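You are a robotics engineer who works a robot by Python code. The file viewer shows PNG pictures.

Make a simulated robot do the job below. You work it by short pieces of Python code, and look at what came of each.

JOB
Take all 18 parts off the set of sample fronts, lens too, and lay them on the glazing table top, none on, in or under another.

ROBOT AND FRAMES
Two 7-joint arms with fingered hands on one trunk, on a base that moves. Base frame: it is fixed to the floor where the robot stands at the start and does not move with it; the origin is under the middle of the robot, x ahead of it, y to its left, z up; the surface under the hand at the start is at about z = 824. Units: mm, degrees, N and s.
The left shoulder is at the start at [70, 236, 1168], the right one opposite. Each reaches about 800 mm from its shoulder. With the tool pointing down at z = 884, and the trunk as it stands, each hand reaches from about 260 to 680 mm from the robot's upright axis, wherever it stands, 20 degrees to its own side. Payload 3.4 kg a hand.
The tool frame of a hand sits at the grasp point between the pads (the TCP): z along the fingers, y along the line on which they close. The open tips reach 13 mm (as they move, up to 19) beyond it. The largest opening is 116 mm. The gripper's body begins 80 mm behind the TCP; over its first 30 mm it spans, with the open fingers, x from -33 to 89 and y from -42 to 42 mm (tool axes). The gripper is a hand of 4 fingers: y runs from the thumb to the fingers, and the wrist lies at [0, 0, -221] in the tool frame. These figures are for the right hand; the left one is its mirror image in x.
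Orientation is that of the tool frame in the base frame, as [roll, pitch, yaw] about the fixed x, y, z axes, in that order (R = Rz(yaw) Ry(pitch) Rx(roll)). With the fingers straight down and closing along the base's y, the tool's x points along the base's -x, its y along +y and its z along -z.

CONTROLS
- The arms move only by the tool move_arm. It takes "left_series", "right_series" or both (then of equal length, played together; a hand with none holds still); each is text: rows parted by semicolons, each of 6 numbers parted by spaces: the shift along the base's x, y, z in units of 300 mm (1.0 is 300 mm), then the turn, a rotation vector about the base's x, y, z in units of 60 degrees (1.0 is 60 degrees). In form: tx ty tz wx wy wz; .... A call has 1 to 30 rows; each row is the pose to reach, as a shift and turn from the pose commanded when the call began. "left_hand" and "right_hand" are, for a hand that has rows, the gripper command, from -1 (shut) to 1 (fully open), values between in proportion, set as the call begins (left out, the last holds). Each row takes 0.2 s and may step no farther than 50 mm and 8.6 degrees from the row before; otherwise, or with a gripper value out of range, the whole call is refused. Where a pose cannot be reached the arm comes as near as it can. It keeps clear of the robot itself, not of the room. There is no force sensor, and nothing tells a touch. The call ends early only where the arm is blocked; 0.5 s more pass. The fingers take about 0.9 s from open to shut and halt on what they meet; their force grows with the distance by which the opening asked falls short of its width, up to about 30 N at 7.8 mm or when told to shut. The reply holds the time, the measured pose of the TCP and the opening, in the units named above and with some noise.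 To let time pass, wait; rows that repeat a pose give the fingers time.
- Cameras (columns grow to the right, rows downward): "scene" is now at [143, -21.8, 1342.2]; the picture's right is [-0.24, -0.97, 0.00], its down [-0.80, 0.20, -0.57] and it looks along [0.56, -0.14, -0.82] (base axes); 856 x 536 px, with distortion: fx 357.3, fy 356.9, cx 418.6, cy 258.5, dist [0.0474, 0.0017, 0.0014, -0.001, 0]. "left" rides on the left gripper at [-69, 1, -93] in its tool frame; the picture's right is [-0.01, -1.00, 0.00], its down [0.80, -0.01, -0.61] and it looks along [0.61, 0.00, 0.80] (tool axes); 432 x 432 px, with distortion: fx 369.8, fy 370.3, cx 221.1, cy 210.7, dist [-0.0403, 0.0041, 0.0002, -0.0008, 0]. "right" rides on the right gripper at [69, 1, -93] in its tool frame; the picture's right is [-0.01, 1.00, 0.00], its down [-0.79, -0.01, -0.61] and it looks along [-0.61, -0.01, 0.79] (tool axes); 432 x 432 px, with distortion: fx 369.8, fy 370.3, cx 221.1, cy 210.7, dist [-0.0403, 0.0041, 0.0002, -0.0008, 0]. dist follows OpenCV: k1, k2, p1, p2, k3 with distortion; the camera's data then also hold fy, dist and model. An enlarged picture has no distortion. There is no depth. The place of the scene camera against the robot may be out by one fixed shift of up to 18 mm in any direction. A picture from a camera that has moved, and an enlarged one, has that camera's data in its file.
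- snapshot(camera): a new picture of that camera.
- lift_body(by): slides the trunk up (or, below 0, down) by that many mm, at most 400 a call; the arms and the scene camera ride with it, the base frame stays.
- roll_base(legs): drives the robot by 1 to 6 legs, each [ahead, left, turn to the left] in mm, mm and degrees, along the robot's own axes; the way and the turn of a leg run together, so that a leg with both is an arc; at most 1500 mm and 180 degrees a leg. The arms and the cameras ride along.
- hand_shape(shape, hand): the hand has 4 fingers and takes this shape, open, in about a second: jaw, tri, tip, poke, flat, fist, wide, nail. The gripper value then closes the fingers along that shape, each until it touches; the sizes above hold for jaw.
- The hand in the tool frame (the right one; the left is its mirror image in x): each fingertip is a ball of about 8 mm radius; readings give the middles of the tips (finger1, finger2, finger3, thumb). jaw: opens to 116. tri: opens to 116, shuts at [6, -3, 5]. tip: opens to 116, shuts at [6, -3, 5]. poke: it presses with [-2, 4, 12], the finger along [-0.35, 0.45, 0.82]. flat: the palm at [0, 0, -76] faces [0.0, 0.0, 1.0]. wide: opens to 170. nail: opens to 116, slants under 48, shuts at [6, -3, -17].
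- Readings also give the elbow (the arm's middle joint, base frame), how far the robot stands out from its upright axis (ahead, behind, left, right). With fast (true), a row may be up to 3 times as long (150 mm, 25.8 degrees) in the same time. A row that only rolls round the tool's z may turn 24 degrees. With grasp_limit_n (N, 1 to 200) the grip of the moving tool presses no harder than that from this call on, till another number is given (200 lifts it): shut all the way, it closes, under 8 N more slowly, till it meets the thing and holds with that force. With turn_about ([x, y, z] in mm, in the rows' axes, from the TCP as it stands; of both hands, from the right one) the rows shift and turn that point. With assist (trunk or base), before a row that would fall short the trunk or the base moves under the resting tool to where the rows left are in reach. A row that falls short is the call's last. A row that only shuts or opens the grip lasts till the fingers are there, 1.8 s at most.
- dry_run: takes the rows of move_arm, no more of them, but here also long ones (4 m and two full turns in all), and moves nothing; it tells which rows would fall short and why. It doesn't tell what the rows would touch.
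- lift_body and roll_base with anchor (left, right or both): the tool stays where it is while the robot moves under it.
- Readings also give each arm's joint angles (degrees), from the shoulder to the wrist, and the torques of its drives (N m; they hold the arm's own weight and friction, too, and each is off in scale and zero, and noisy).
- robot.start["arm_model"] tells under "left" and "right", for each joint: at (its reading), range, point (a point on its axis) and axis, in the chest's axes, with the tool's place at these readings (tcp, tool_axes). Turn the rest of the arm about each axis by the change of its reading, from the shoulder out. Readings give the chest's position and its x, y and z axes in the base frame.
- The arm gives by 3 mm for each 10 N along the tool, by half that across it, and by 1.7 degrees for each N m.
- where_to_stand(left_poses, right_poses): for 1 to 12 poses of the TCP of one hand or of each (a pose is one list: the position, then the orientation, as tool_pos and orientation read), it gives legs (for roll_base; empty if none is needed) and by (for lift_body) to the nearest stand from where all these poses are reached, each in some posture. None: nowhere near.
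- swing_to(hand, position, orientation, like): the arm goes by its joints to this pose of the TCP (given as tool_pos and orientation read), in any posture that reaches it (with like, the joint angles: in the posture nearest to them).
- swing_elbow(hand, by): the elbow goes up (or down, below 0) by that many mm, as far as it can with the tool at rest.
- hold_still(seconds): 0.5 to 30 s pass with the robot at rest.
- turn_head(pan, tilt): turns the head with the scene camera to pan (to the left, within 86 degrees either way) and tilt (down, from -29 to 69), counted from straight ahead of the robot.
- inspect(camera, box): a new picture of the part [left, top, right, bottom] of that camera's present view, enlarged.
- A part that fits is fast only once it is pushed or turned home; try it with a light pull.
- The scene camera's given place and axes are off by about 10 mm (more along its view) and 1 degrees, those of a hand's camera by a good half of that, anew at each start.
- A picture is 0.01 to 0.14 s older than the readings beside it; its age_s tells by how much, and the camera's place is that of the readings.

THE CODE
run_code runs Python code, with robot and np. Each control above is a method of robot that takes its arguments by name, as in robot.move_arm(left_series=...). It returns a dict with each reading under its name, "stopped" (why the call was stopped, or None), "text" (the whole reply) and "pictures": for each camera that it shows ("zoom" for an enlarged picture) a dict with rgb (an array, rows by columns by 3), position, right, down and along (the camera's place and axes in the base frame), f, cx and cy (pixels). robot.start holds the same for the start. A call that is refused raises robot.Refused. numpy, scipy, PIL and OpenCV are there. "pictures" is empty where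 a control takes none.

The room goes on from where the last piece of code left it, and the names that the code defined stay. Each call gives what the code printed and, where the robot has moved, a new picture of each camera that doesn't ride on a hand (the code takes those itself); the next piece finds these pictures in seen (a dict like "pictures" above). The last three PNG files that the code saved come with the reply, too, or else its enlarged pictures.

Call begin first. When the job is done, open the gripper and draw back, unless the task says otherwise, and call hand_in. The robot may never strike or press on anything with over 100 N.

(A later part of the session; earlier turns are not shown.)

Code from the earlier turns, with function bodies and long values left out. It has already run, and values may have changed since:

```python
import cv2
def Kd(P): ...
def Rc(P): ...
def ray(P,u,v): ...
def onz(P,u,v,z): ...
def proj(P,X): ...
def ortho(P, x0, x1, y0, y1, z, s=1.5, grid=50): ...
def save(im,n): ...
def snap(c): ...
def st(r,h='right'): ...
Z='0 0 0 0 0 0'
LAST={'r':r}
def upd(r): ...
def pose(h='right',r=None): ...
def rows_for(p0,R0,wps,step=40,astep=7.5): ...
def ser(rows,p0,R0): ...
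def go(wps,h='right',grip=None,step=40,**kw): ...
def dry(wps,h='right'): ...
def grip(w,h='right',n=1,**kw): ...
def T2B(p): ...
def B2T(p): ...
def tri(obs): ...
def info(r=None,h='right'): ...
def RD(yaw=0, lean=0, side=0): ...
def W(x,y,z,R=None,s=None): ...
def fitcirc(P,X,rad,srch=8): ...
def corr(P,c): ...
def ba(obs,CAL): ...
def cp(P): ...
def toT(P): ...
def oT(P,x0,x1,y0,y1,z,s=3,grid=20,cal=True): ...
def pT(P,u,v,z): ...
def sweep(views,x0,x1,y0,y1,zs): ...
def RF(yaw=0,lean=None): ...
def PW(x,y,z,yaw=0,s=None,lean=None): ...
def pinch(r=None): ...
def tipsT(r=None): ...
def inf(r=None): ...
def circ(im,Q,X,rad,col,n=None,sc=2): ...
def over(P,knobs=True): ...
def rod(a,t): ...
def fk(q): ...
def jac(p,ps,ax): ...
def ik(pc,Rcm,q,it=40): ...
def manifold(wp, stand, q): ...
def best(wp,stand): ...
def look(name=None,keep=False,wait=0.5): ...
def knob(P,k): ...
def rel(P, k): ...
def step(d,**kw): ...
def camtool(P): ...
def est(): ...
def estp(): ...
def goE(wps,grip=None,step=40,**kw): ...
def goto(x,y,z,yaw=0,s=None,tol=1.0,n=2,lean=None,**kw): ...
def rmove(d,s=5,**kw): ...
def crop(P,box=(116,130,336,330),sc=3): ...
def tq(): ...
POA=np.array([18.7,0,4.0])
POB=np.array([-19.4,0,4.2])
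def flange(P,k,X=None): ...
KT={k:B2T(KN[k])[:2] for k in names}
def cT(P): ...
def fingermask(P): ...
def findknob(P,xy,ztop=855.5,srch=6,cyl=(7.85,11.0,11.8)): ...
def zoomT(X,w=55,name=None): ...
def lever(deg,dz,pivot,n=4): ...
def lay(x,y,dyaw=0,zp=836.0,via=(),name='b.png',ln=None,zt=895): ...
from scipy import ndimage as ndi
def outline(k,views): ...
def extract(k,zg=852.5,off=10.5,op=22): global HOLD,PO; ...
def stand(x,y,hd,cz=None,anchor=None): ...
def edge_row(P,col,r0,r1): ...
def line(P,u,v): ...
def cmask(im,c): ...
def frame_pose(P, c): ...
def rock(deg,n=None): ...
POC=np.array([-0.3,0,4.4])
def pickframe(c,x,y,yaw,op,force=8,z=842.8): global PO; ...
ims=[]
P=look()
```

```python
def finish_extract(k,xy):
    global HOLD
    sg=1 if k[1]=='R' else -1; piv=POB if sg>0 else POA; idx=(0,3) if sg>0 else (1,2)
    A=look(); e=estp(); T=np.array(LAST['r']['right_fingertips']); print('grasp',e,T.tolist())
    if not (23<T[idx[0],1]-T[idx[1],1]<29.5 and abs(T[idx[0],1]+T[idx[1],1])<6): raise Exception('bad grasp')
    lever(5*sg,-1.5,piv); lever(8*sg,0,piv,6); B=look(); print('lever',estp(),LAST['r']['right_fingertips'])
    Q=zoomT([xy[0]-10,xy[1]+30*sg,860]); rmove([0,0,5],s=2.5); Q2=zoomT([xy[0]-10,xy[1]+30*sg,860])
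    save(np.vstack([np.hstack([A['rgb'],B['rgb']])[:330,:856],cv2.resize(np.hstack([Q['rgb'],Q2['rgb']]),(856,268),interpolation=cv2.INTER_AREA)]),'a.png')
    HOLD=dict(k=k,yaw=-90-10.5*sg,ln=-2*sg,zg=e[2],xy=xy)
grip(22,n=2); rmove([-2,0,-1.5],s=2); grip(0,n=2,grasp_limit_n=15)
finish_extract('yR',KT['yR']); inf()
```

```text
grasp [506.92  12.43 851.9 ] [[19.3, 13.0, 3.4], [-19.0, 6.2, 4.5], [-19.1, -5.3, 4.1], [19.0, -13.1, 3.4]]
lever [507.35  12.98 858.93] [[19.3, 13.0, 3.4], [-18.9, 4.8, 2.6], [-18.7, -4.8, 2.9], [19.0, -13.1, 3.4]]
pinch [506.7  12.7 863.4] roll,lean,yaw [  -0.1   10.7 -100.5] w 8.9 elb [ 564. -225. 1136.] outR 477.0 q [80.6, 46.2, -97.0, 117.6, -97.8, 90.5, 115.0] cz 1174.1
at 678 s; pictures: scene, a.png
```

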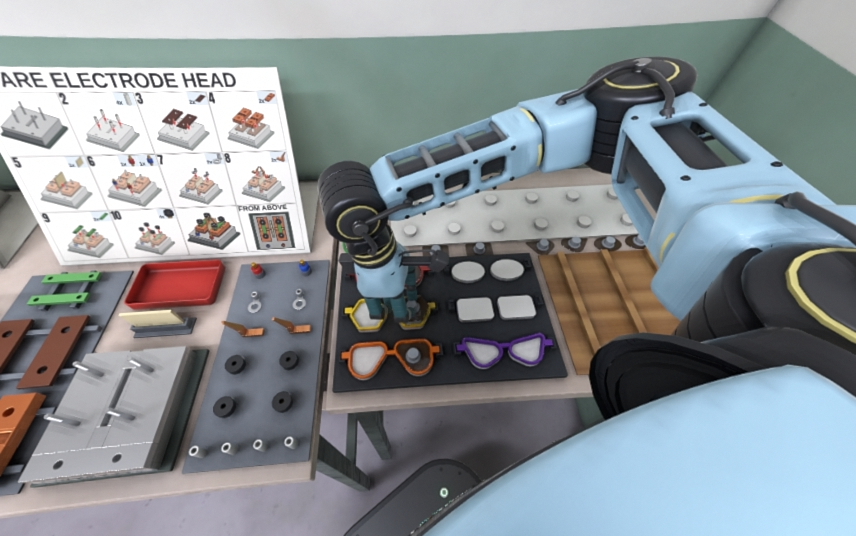

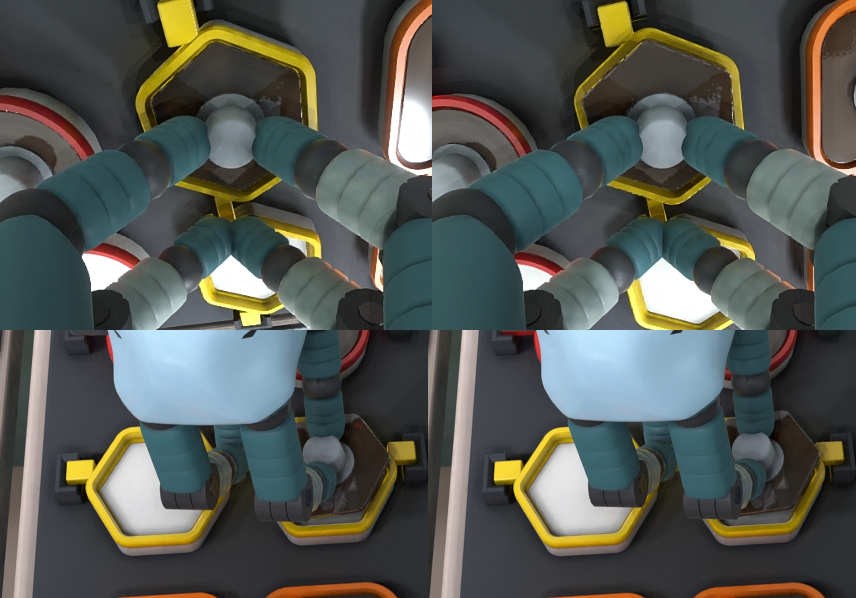

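```python
lay(759,-482.5,dyaw=90,via=[(600,-20,895,-85),(700,-170,895,-50),(745,-340,895,-20)])
PO=POA
r=goE([PW(740,-330,905,-25,lean=-2),PW(690,-130,905,-65,lean=-2),PW(540,10,905,-100.5,lean=-2)],step=35); inf()
extract('oR',zg=852.5,op=22); inf()
```

```text
pinch [ 759.2 -484.2  894.4] roll,lean,yaw [ -0.1  -2.3 -10.7] w 9.0 elb [ 456. -407. 1174.] outR 798.0 q [73.3, 92.9, -87.2, 53.2, -80.9, 81.6, -87.7] cz 1177.6
down [ 758.67 -482.39  836.02]
open [ 758.76 -481.95  835.91]
lies at [ 759.6  -481.34] 5.71
pinch [540.8  11.7 905.4] roll,lean,yaw [   0.3   -2.  -100.1] w 22.3 elb [ 549. -282. 1138.] outR 518.0 q [76.5, 58.8, -83.4, 124.5, -99.6, 87.8, 107.4] cz 1173.4
oR knob [433.94  14.78] 5.1 [433.8   13.32] 4.61 stored [434.23  12.99] 23.3
grasp [433.75  14.69 852.59] [[19.4, 14.3, 3.8], [-19.3, 3.7, 4.0], [-19.0, -5.4, 3.8], [18.3, -10.4, 3.2]]
lever [434.59  16.06 858.93] [[19.4, 14.3, 3.8], [-19.1, 3.8, 3.8], [-19.0, -5.4, 3.8], [18.7, -11.8, 3.9]]
pinch [434.   16.9 864. ] roll,lean,yaw [   0.4   10.7 -100.7] w 7.5 elb [ 562. -207. 1104.] outR 454.0 q [71.5, 41.2, -91.0, 126.7, -102.6, 96.4, 129.0] cz 1174.8
at 712 s; pictures: scene, b.png, a.png
```

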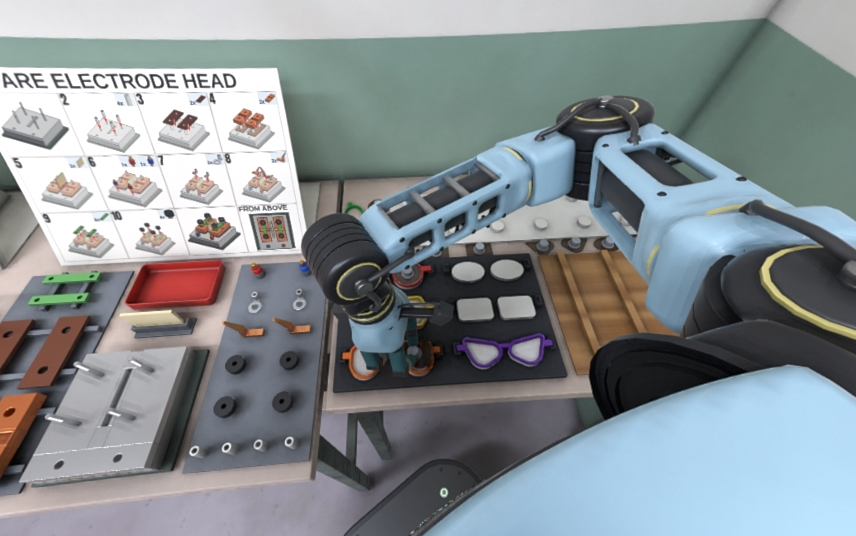

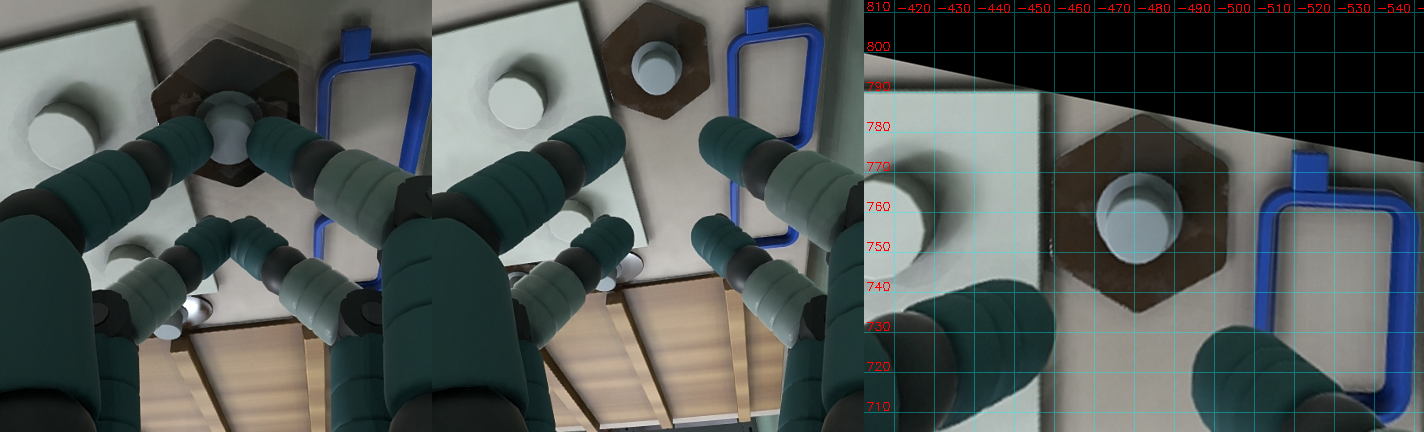

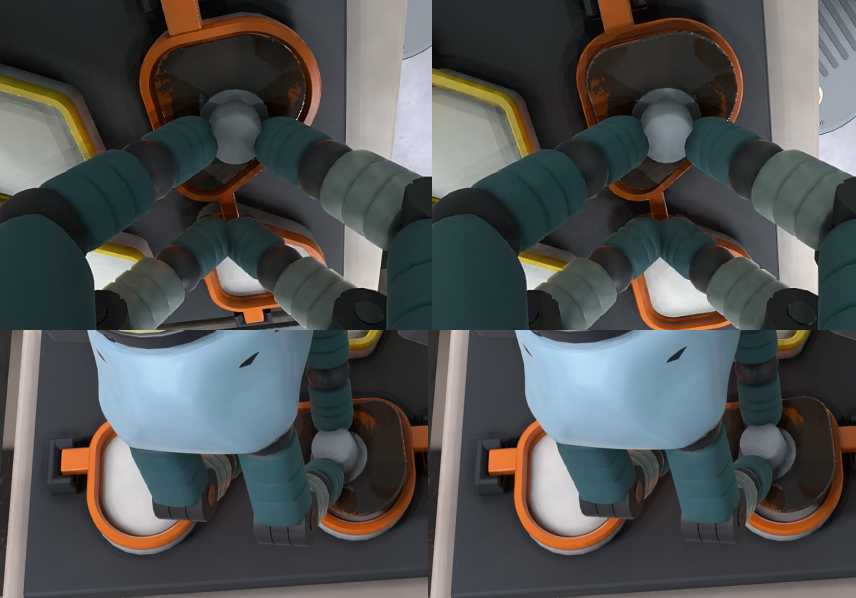

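```python
lay(700.5,-480,dyaw=90,via=[(560,0,895,-90),(680,-170,895,-50),(700,-340,895,-20)])
PO=POA
r=goE([PW(710,-330,905,-25,lean=-2),PW(680,-130,905,-65,lean=-2),PW(600,10,905,-100.5,lean=-2)],step=35); inf()
extract('rR',zg=852.5,op=21); inf()
```

```text
pinch [ 699.9 -481.4  895.2] roll,lean,yaw [ -0.4  -2.2 -10.5] w 7.4 elb [ 392. -440. 1188.] outR 764.0 q [71.1, 108.2, -88.0, 75.8, -80.2, 78.0, -81.0] cz 1172.0
down [ 699.94 -479.58  837.1 ]
open [ 700.03 -479.6   837.18]
lies at [ 703.31 -481.84] 4.94
pinch [599.   11.6 906.6] roll,lean,yaw [  -0.    -2.  -100.7] w 22.2 elb [ 552. -283. 1129.] outR 521.0 q [74.1, 58.0, -78.6, 113.2, -98.9, 89.1, 97.1] cz 1171.3
rR knob [581.45  16.57] 5.44 [581.51  15.64] 4.71 stored [581.08  14.42] 22.2
grasp [581.38  15.64 852.56] [[19.1, 14.3, 3.7], [-18.8, 5.3, 3.7], [-18.7, -5.2, 4.3], [19.4, -11.8, 3.7]]
lever [581.48  16.2  859.97] [[19.1, 14.3, 3.7], [-18.8, 5.3, 3.7], [-18.7, -5.2, 4.3], [19.4, -11.8, 3.7]]
pinch [579.7  16.1 863.7] roll,lean,yaw [   0.1   10.9 -100.3] w 7.3 elb [ 564. -228. 1113.] outR 479.0 q [73.2, 46.1, -85.2, 104.1, -101.4, 96.3, 100.4] cz 1171.1
at 744 s; pictures: scene, b.png, a.png
```

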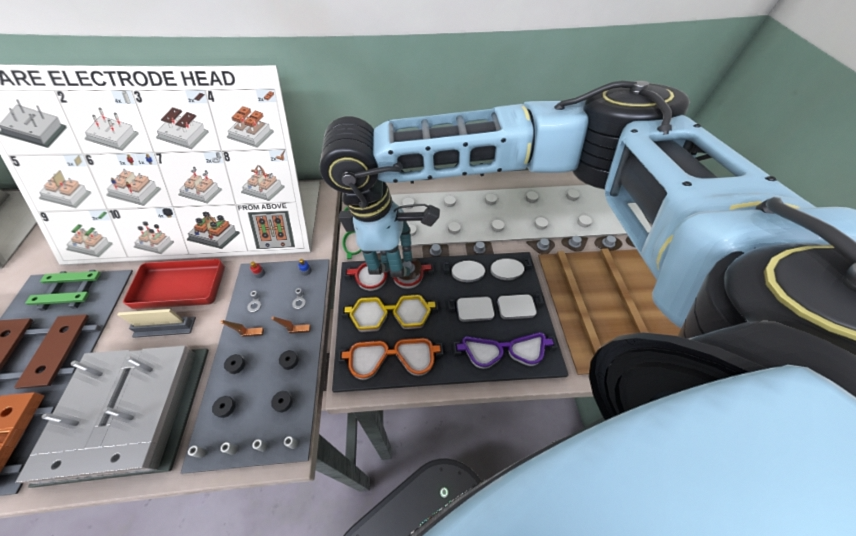

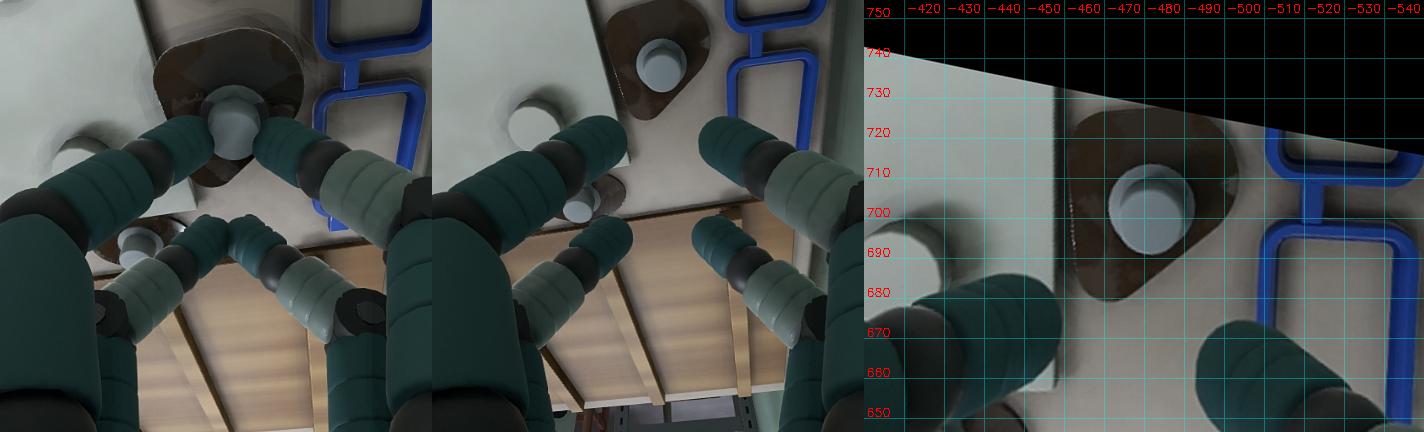

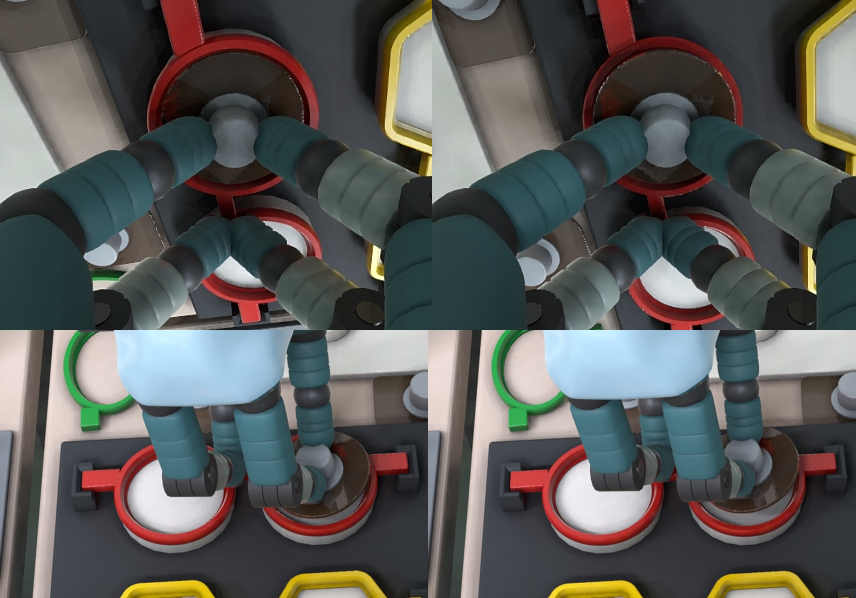

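```python
lay(647,-478,dyaw=80,via=[(660,-150,895,-60),(690,-340,895,-25),(680,-450,895,-20)]); inf()
PO=POC
r=goE([PW(700,-420,905,-25,lean=0),PW(710,-300,905,-40,lean=0),PW(680,-130,905,-70,lean=0)],step=35,grip=60/58-1); inf()
r=goE([PW(581,45.7,900,-90,lean=0)],step=35); inf(); P=look()
save(oT(P,470,630,-40,130,845,5,10),'a.png')
```

```text
pinch [ 648.6 -478.3  894.9] roll,lean,yaw [ -0.2  -2.1 -20.8] w 7.2 elb [ 344. -451. 1207.] outR 744.0 q [69.1, 119.2, -89.2, 89.8, -78.7, 74.5, -68.3] cz 1168.0
down [ 648.25 -478.74  836.56]
open [ 648.29 -478.65  836.53]
lies at [ 648.13 -480.27] 5.45
pinch [ 646.4 -479.4  890.7] roll,lean,yaw [ -0.   -1.9 -20.8] w 20.6 elb [ 345. -453. 1207.] outR 742.0 q [70.0, 119.3, -91.0, 90.3, -79.1, 73.3, -68.2] cz 1171.8
pinch [ 680.8 -128.4  905.2] roll,lean,yaw [ -0.3   0.2 -69.7] w 60.1 elb [ 497. -374. 1157.] outR 565.0 q [68.0, 80.6, -73.6, 107.5, -95.1, 86.1, 38.3] cz 1175.6
pinch [582.1  46.  899.2] roll,lean,yaw [  0.3   0.2 -89.9] w 60.1 elb [ 556. -261. 1117.] outR 505.0 q [70.5, 52.8, -76.2, 113.3, -101.9, 92.9, 90.8] cz 1173.9
at 765 s; pictures: scene, b.png, a.png
```

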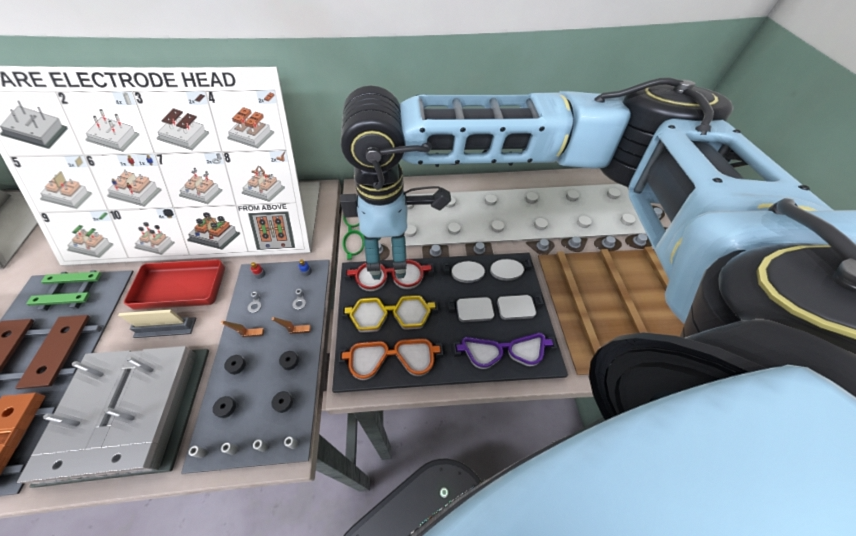

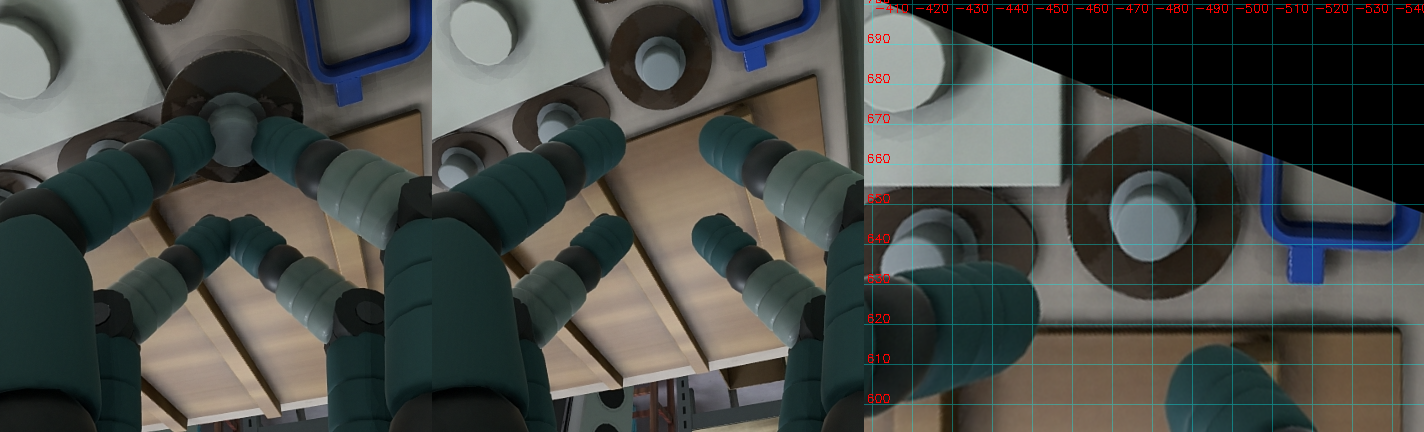

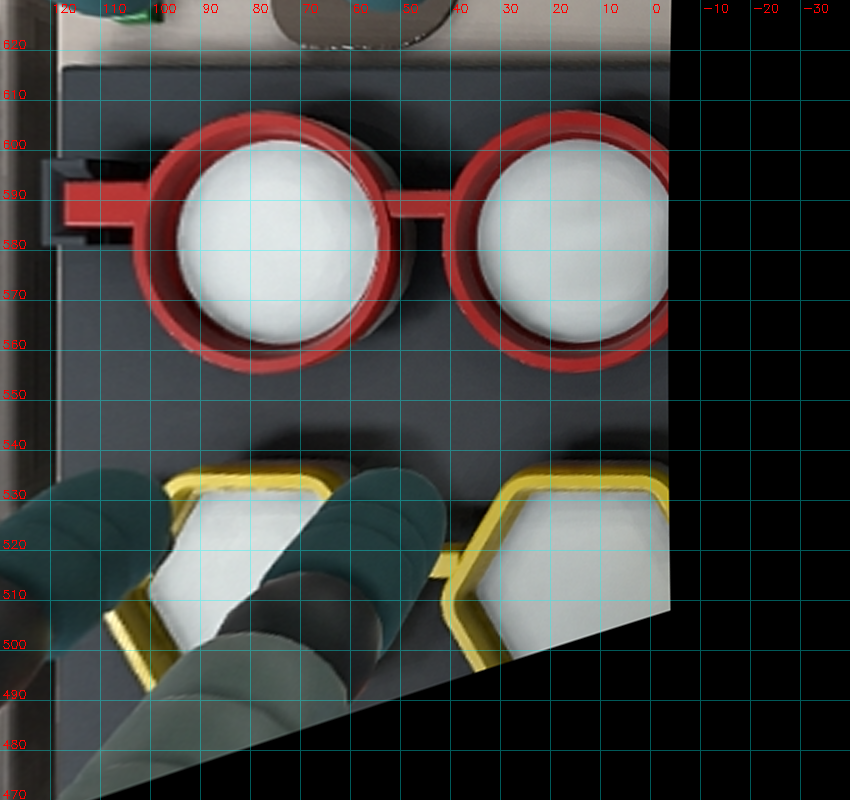

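```python
r=goE([PW(600,-20,960,-90,lean=0)])
r=upd(robot.hand_shape(shape='wide',hand='right')); print(r['right_grip_width'],r['right_fingertips'])
for g in (0.8,0.7,0.6,0.55):
    r=upd(robot.move_arm(right_series=Z+';'+Z,right_hand=g)); print(g,r['right_grip_width'],r['right_fingertips'])
Q=zoomT(B2T(pose()[0])+[0,0,50],w=130,name='a.png'); P=look('b.png')
r=upd(robot.hand_shape(shape='jaw',hand='right')); grip(56)
PO=np.array([-19,0,-6.])
for lean in (40,):
  for stand_ in [(115,-20,32,1170),(100,0,15,1170),(100,0,15,1100),(71,0,0,1170),(-20,0,0,1130),(-60,0,0,1110)]:
    print('lean',lean,stand_)
    for n,a in dict(r1=(578,-302,836,0),r2=(500,-302,836,0),r3=(578,-382,836,0),b1=(810,60,832,0),b2=(810,-105,832,0),b4=(810,-440,832,0)).items():
        print('  ',n,best(PW(*a,lean=lean),stand_))
PO=POC
```

```text
169.6 [[18.8, 93.3, -12.5], [-18.8, 92.8, -11.7], [-18.9, -93.4, -12.1], [17.6, -94.2, -12.4]]
0.8 155.0 [[18.3, 83.6, -7.2], [-19.6, 84.6, -7.3], [-19.0, -85.0, -7.1], [17.4, -85.2, -7.7]]
0.7 143.1 [[18.8, 80.6, -3.7], [-18.9, 80.0, -4.2], [-19.0, -80.4, -3.9], [18.2, -80.7, -4.4]]
0.6 135.3 [[18.5, 76.5, -1.1], [-18.3, 76.6, -1.2], [-18.7, -75.7, -1.4], [18.6, -77.0, -1.1]]
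0.55 135.1 [[19.1, 74.2, 0.4], [-19.2, 72.5, -0.2], [-19.2, -72.7, 0.3], [19.3, -73.0, -0.6]]
lean 40 (115, -20, 32, 1170)
   r1 n=10 ez 1136..1315 best m=3 q=[-42. 142. -50. 140. 148.  57.  95.] e=[ 520. -266. 1309.]
   r2 none
   r3 n=14 ez 1201..1317 best m=14 q=[-22. 131. -72. 130. 130.  47.  95.] e=[ 472. -340. 1315.]
   b1 n=17 ez 953..1198 best m=31 q=[  86.   38. -114.   77. -133.   58.    4.] e=[ 570. -188. 1142.]
   b2 n=19 ez 992..1186 best m=23 q=[  88.   68. -117.   96. -141.   51.   -2.] e=[ 533. -325. 1154.]
   b4 n=22 ez 994..1192 best m=48 q=[ 53.  99. -92.  75. -79.  15. -82.] e=[ 432. -424. 1178.]
lean 40 (100, 0, 15, 1170)
   r1 none
   r2 none
   r3 n=12 ez 998..1309 best m=15 q=[-26. 130. -40. 123. 148.  29.  74.] e=[ 370. -402. 1306.]
   b1 n=15 ez 1019..1147 best m=30 q=[  75.    8.  -95.   43. -134.   53.  -20.] e=[ 483. -150. 1095.]
   b2 n=18 ez 964..1190 best m=33 q=[  84.   38. -111.   72. -130.   45.  -15.] e=[ 485. -295. 1137.]
   b4 n=25 ez 993..1161 best m=52 q=[ 67.  68. -89.  55. -86.  28. -89.] e=[ 403. -414. 1120.]
lean 40 (100, 0, 15, 1100)
   r1 n=12 ez 964..1242 best m=5 q=[   7.  122.  -43.  138. -155.   33.   11.] e=[ 293. -444. 1230.]
   r2 none
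   r3 n=16 ez 967..1284 best m=14 q=[  23.  124.  -63.  130. -149.   19.   -4.] e=[ 249. -454. 1227.]
   b1 n=16 ez 956..1135 best m=35 q=[  85.   12. -100.   53. -125.   59.  -20.] e=[ 495. -170. 1071.]
   b2 n=16 ez 950..1155 best m=38 q=[  91.   42. -109.   79. -125.   52.  -20.] e=[ 481. -312. 1097.]
   b4 n=22 ez 952..1120 best m=60 q=[ 69.  74. -79.  63. -95.  39. -84.] e=[ 387. -431. 1067.]
lean 40 (71, 0, 0, 1170)
   r1 n=9 ez 957..1185 best m=15 q=[  25.   66.  -45.  115. -148.   55.  -38.] e=[ 210. -478. 1061.]
   r2 n=4 ez 963..1028 best m=8 q=[ -17.   60.   -8.  131. -156.   60.  -45.] e=[ 123. -471. 1029.]
   r3 n=5 ez 951..1033 best m=25 q=[  -1.   61.  -11.  109. -139.   53.  -62.] e=[ 164. -473. 1033.]
   b1 unreach
   b2 unreach
   b4 unreach
lean 40 (-20, 0, 0, 1130)
   r1 n=18 ez 954..1178 best m=35 q=[  91.   58. -112.   96. -128.   42.  -30.] e=[ 213. -454. 1122.]
   r2 n=7 ez 956..1170 best m=21 q=[  29.   66.  -43.  116. -142.   60.  -42.] e=[ 128. -478. 1027.]
   r3 n=19 ez 962..1168 best m=44 q=[  79.   67.  -97.   90. -120.   39.  -51.] e=[ 178. -476. 1102.]
   b1 unreach
   b2 unreach
   b4 unreach
lean 40 (-60, 0, 0, 1110)
   r1 n=16 ez 963..1162 best m=42 q=[  86.   53. -102.   86. -121.   44.  -41.] e=[ 193. -438. 1092.]
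   r2 n=18 ez 953..1162 best m=33 q=[  94.   66. -112.  108. -131.   46.  -28.] e=[ 144. -474. 1109.]
   r3 n=18 ez 952..1152 best m=51 q=[  80.   60.  -94.   79. -113.   41.  -59.] e=[ 167. -458. 1081.]
   b1 unreach
   b2 unreach
   b4 unreach
at 775 s; pictures: scene, a.png, b.png
```

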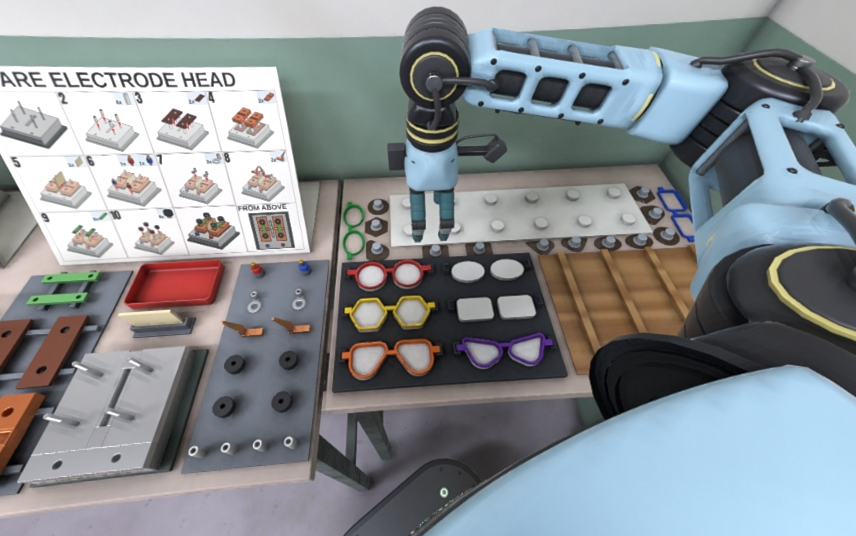

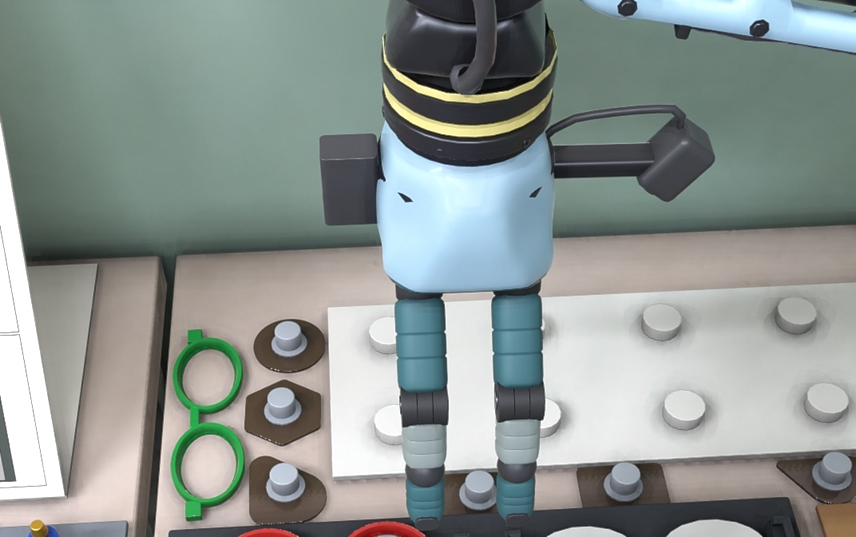

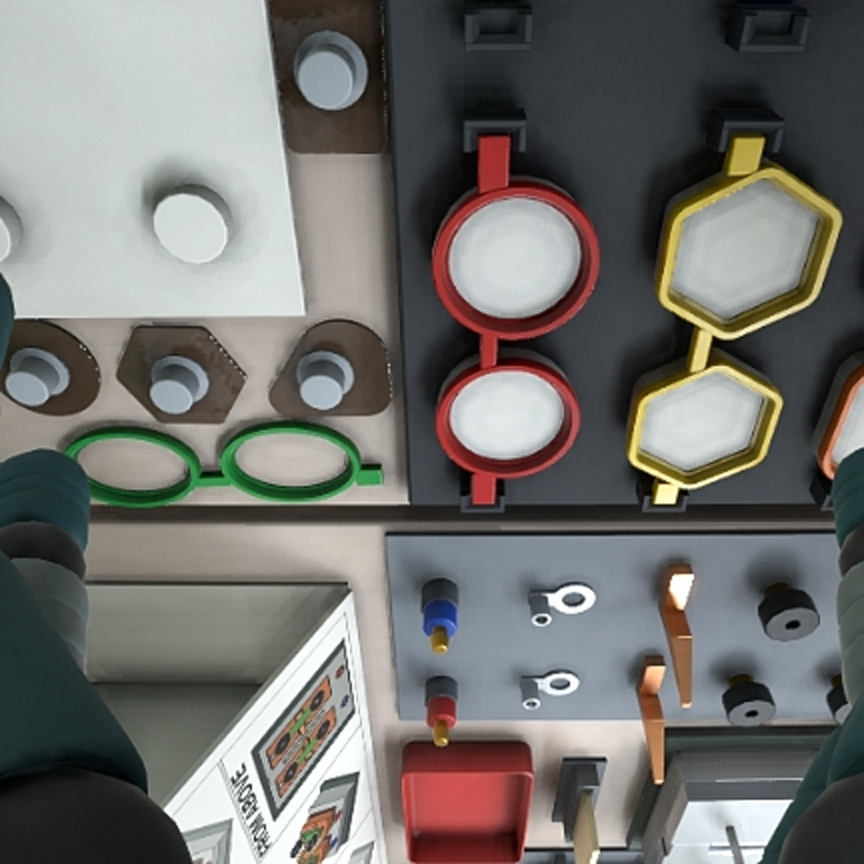

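```python
PO=POC
r=goE([PW(590,10,940,0,lean=0),PW(581,45.7,900,90,lean=0)],step=35); inf()
goto(581,45.7,880,90,lean=0,s=15,n=1); P=look()
def fcentre(P,c,x,y,z=845):
    im=oT(P,x-40,x+40,y-80,y+80,z,4,0); m=cmask(im,c); m=ndi.binary_opening(m,iterations=1)
    lab,n=ndi.label(m); sz=ndi.sum(m,lab,range(1,n+1)); m=np.isin(lab,1+np.where(sz>300)[0])
    rs,cs=np.nonzero(m); X=x+40-rs/4; Y=y+80-cs/4
    return X,Y,im
X,Y,im=fcentre(P,'r',581,45.7); print(X.min(),X.max(),Y.min(),Y.max())
save(oT(P,540,625,-35,125,845,5,10),'a.png')
```

```text
pinch [579.5  45.6 901.2] roll,lean,yaw [-0.1 -0.2 89.8] w 55.7 elb [ 558. -258. 1125.] outR 504.0 q [72.6, 52.9, -79.2, 113.6, -101.0, 91.3, -88.2] cz 1176.7
554.5 607.0 -24.299999999999997 96.2
at 783 s; pictures: scene, a.png
```

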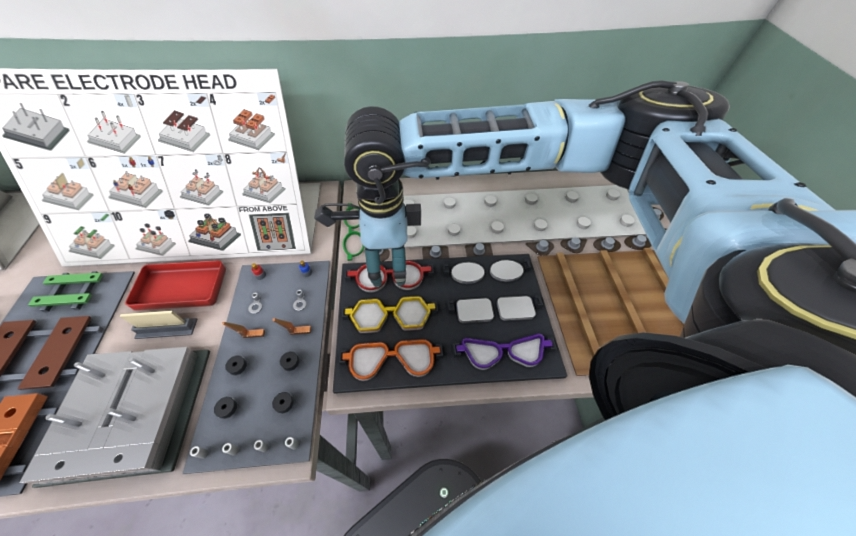

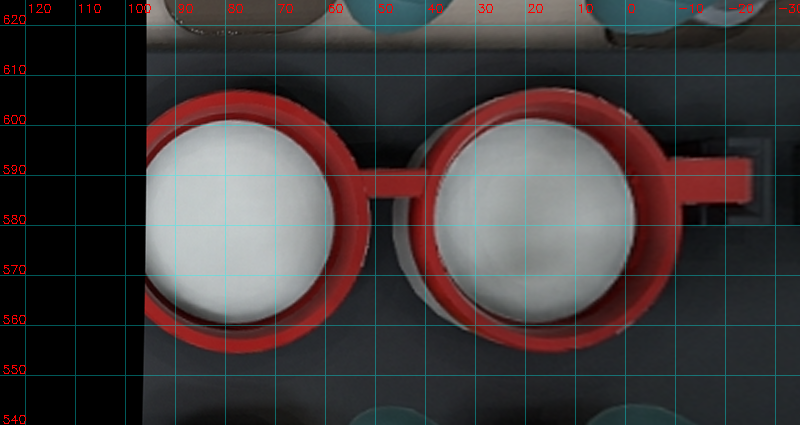

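```python
eg=pickframe('r',581,46,90,55,force=7)
```

```text
[582.53  46.03 842.28] [[19.3, 35.7, 4.9], [-18.6, 35.5, 5.3], [-20.2, -35.8, 5.0], [18.7, -34.2, 4.9]]
[581.94  45.97 841.91] [[19.1, 28.9, 4.9], [-18.4, 28.9, 4.4], [-19.2, -29.8, 4.7], [17.6, -28.1, 4.7]]
[582.28  46.27 855.9 ] [[19.1, 28.9, 4.9], [-19.1, 29.8, 4.4], [-19.2, -29.8, 4.7], [17.6, -28.1, 4.7]]
at 792 s; pictures: scene, a.png, b.png
```

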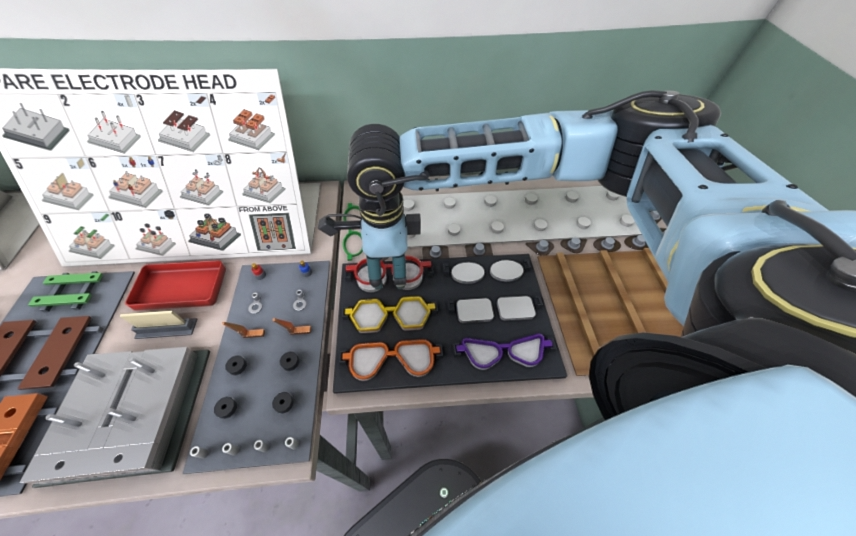

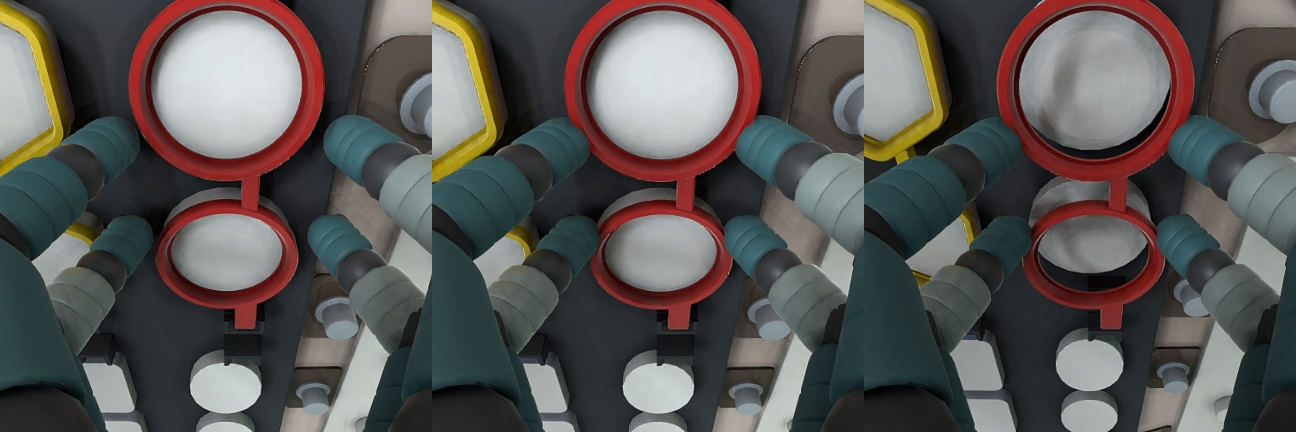

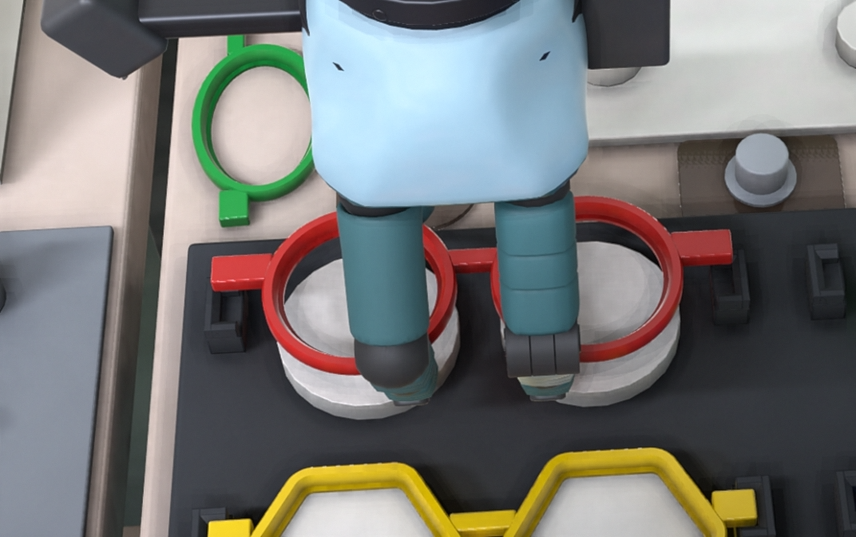

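```python
def torack(eg,x=572,y=-302.5,op=55,first=None):
    e=estp(); rmove([0,0,900-e[2]],s=8)
    r=goE((first or [])+[PW(640,-60,905,30,lean=0),PW(650,-200,905,-45,lean=0)],step=25); inf()
    r=goE([PW(620,-290,895,-90,lean=0)],step=25); inf()
    goto(x,y,860,-90,lean=0,s=15,n=1); inf(); P0=look()
    zp=eg[2]-6.8
    goto(x,y,zp+5,-90,lean=0,s=5,n=1); goto(x,y,zp,-90,lean=0,s=2,n=0); print(estp())
    grip(op,n=3); rmove([0,0,12],s=3); A=look(); rmove([0,0,45],s=12); P=look()
    save(np.hstack([P0['rgb'],A['rgb'],oT(P,x-54,x+54,y-85,y+85,838,4,10)]),'a.png')
torack(eg)
```

```text
pinch [ 647.9 -198.8  904.6] roll,lean,yaw [ -0.2  -0.  -44.6] w 43.8 elb [ 443. -418. 1184.] outR 572.0 q [61.7, 96.9, -71.9, 116.3, -91.6, 79.7, 6.7] cz 1176.1
pinch [ 620.  -288.6  893.9] roll,lean,yaw [ -0.1   0.1 -89.9] w 43.5 elb [ 372. -446. 1213.] outR 582.0 q [65.8, 113.3, -82.7, 119.1, -89.1, 72.4, 38.3] cz 1176.3
pinch [ 572.1 -302.   858.3] roll,lean,yaw [  0.2  -0.3 -89.9] w 43.5 elb [ 342. -450. 1230.] outR 569.0 q [62.1, 120.2, -90.5, 126.4, -93.6, 61.4, 39.0] cz 1176.3
[ 570.75 -301.2   837.09]
at 812 s; pictures: scene, a.png
```

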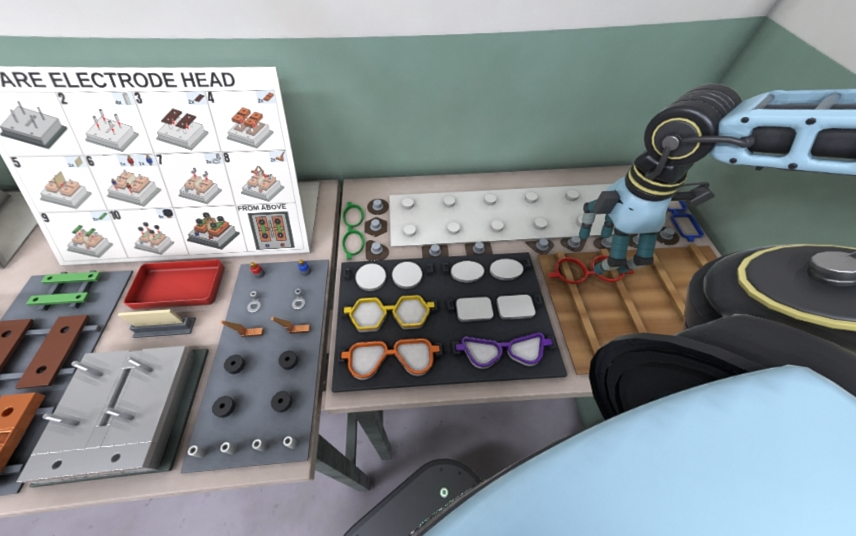

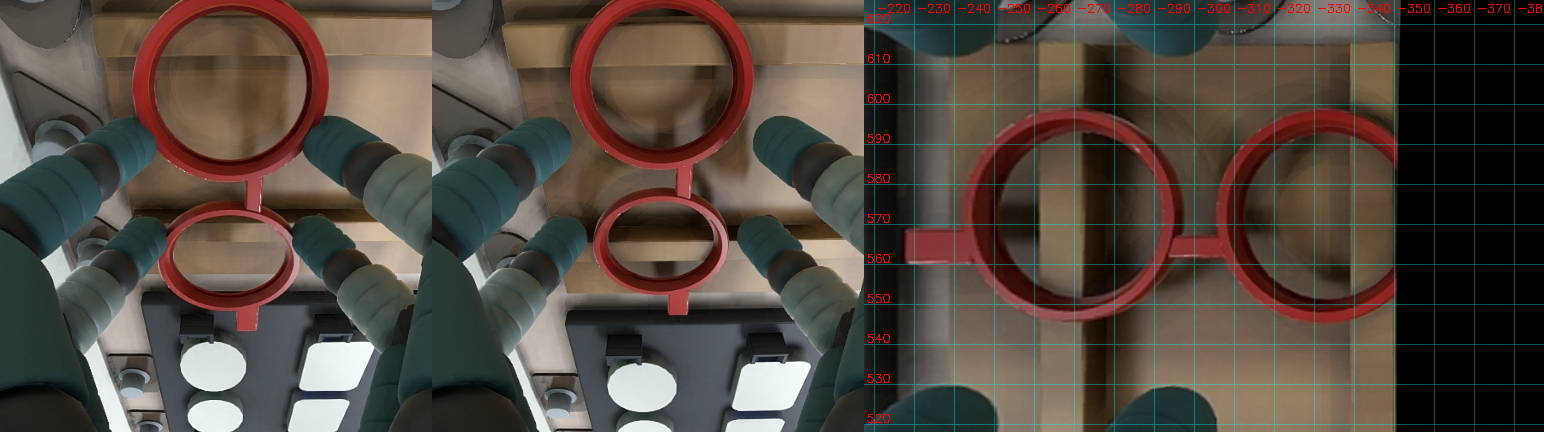

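```python
POW=np.array([-19.2,0,-1.8]); LW=42
def to_pick():
    global PO; PO=POC
    r=goE([PW(640,-200,940,-45,lean=0),PW(620,0,960,20,lean=10)],step=40); 
    stand(30,35,22); stand(-50,40,0); 
    r=upd(robot.lift_body(by=float(1125-LAST['r']['chest position'][2]))); inf()
    r=upd(robot.hand_shape(shape='wide',hand='right'))
    PO=POW
    r=goE([PW(520,-220,930,0,lean=30)],grip=0.8); inf()
    r=goE([PW(562,-301,915,0,lean=LW)]); inf()
to_pick(); r=upd(robot.turn_head(pan=-25,tilt=50)); P=look()
save(np.hstack([cv2.resize(P['rgb'],None,fx=2,fy=2),oT(P,490,634,-400,-205,839,6,10)]),'a.png')
```

```text
stand [  29.68   33.11 1172.4 ] 22.05157691101997
stand [ -51.95   39.82 1172.1 ] 0.14310765425868066
pinch [ 387.2 -210.2  912.6] roll,lean,yaw [ -0.1   9.9 -11.9] w 54.0 elb [ 152. -435. 1098.] outR 543.0 q [75.4, 65.5, -71.8, 121.9, -101.8, 93.5, -23.5] cz 1123.9
pinch [ 519.6 -221.8  928.2] roll,lean,yaw [ 0.  29.9 -0. ] w 151.3 elb [ 187. -409. 1089.] outR 521.0 q [75.6, 56.5, -71.4, 102.3, -117.5, 76.3, -44.8] cz 1123.9
pinch [ 563.2 -300.9  917.2] roll,lean,yaw [-0.1 41.9  0.1] w 151.3 elb [ 151. -433. 1084.] outR 541.0 q [69.9, 64.9, -70.4, 97.4, -122.5, 57.1, -52.2] cz 1123.8
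at 826 s; pictures: scene
```

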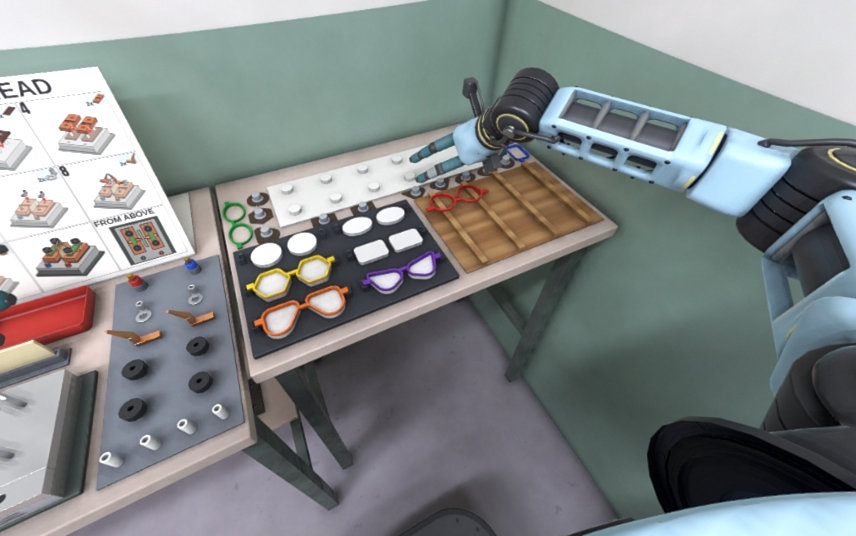

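```python
P=look(); print(estp())
save(np.hstack([cv2.resize(P['rgb'],None,fx=2,fy=2),oT(P,490,634,-400,-205,839,6,10)[:864]]),'a1.png')
```

```text
[ 564.06 -300.73  916.33]
at 827 s; pictures: scene
```

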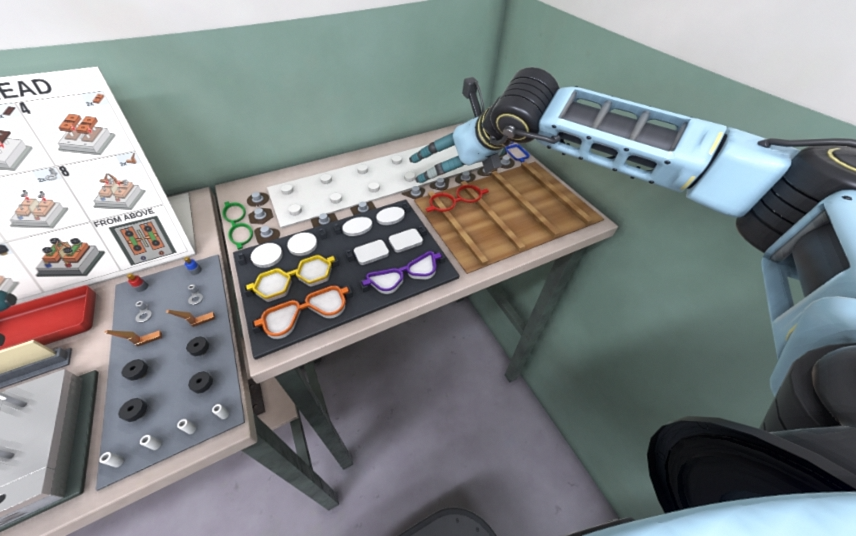

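```python
save(cv2.resize(P['rgb'],None,fx=2,fy=2),'a.png'); save(oT(P,520,620,-390,-210,839,6,10),'b.png')
```

```text
at 827 s; pictures: a.png, b.png
```

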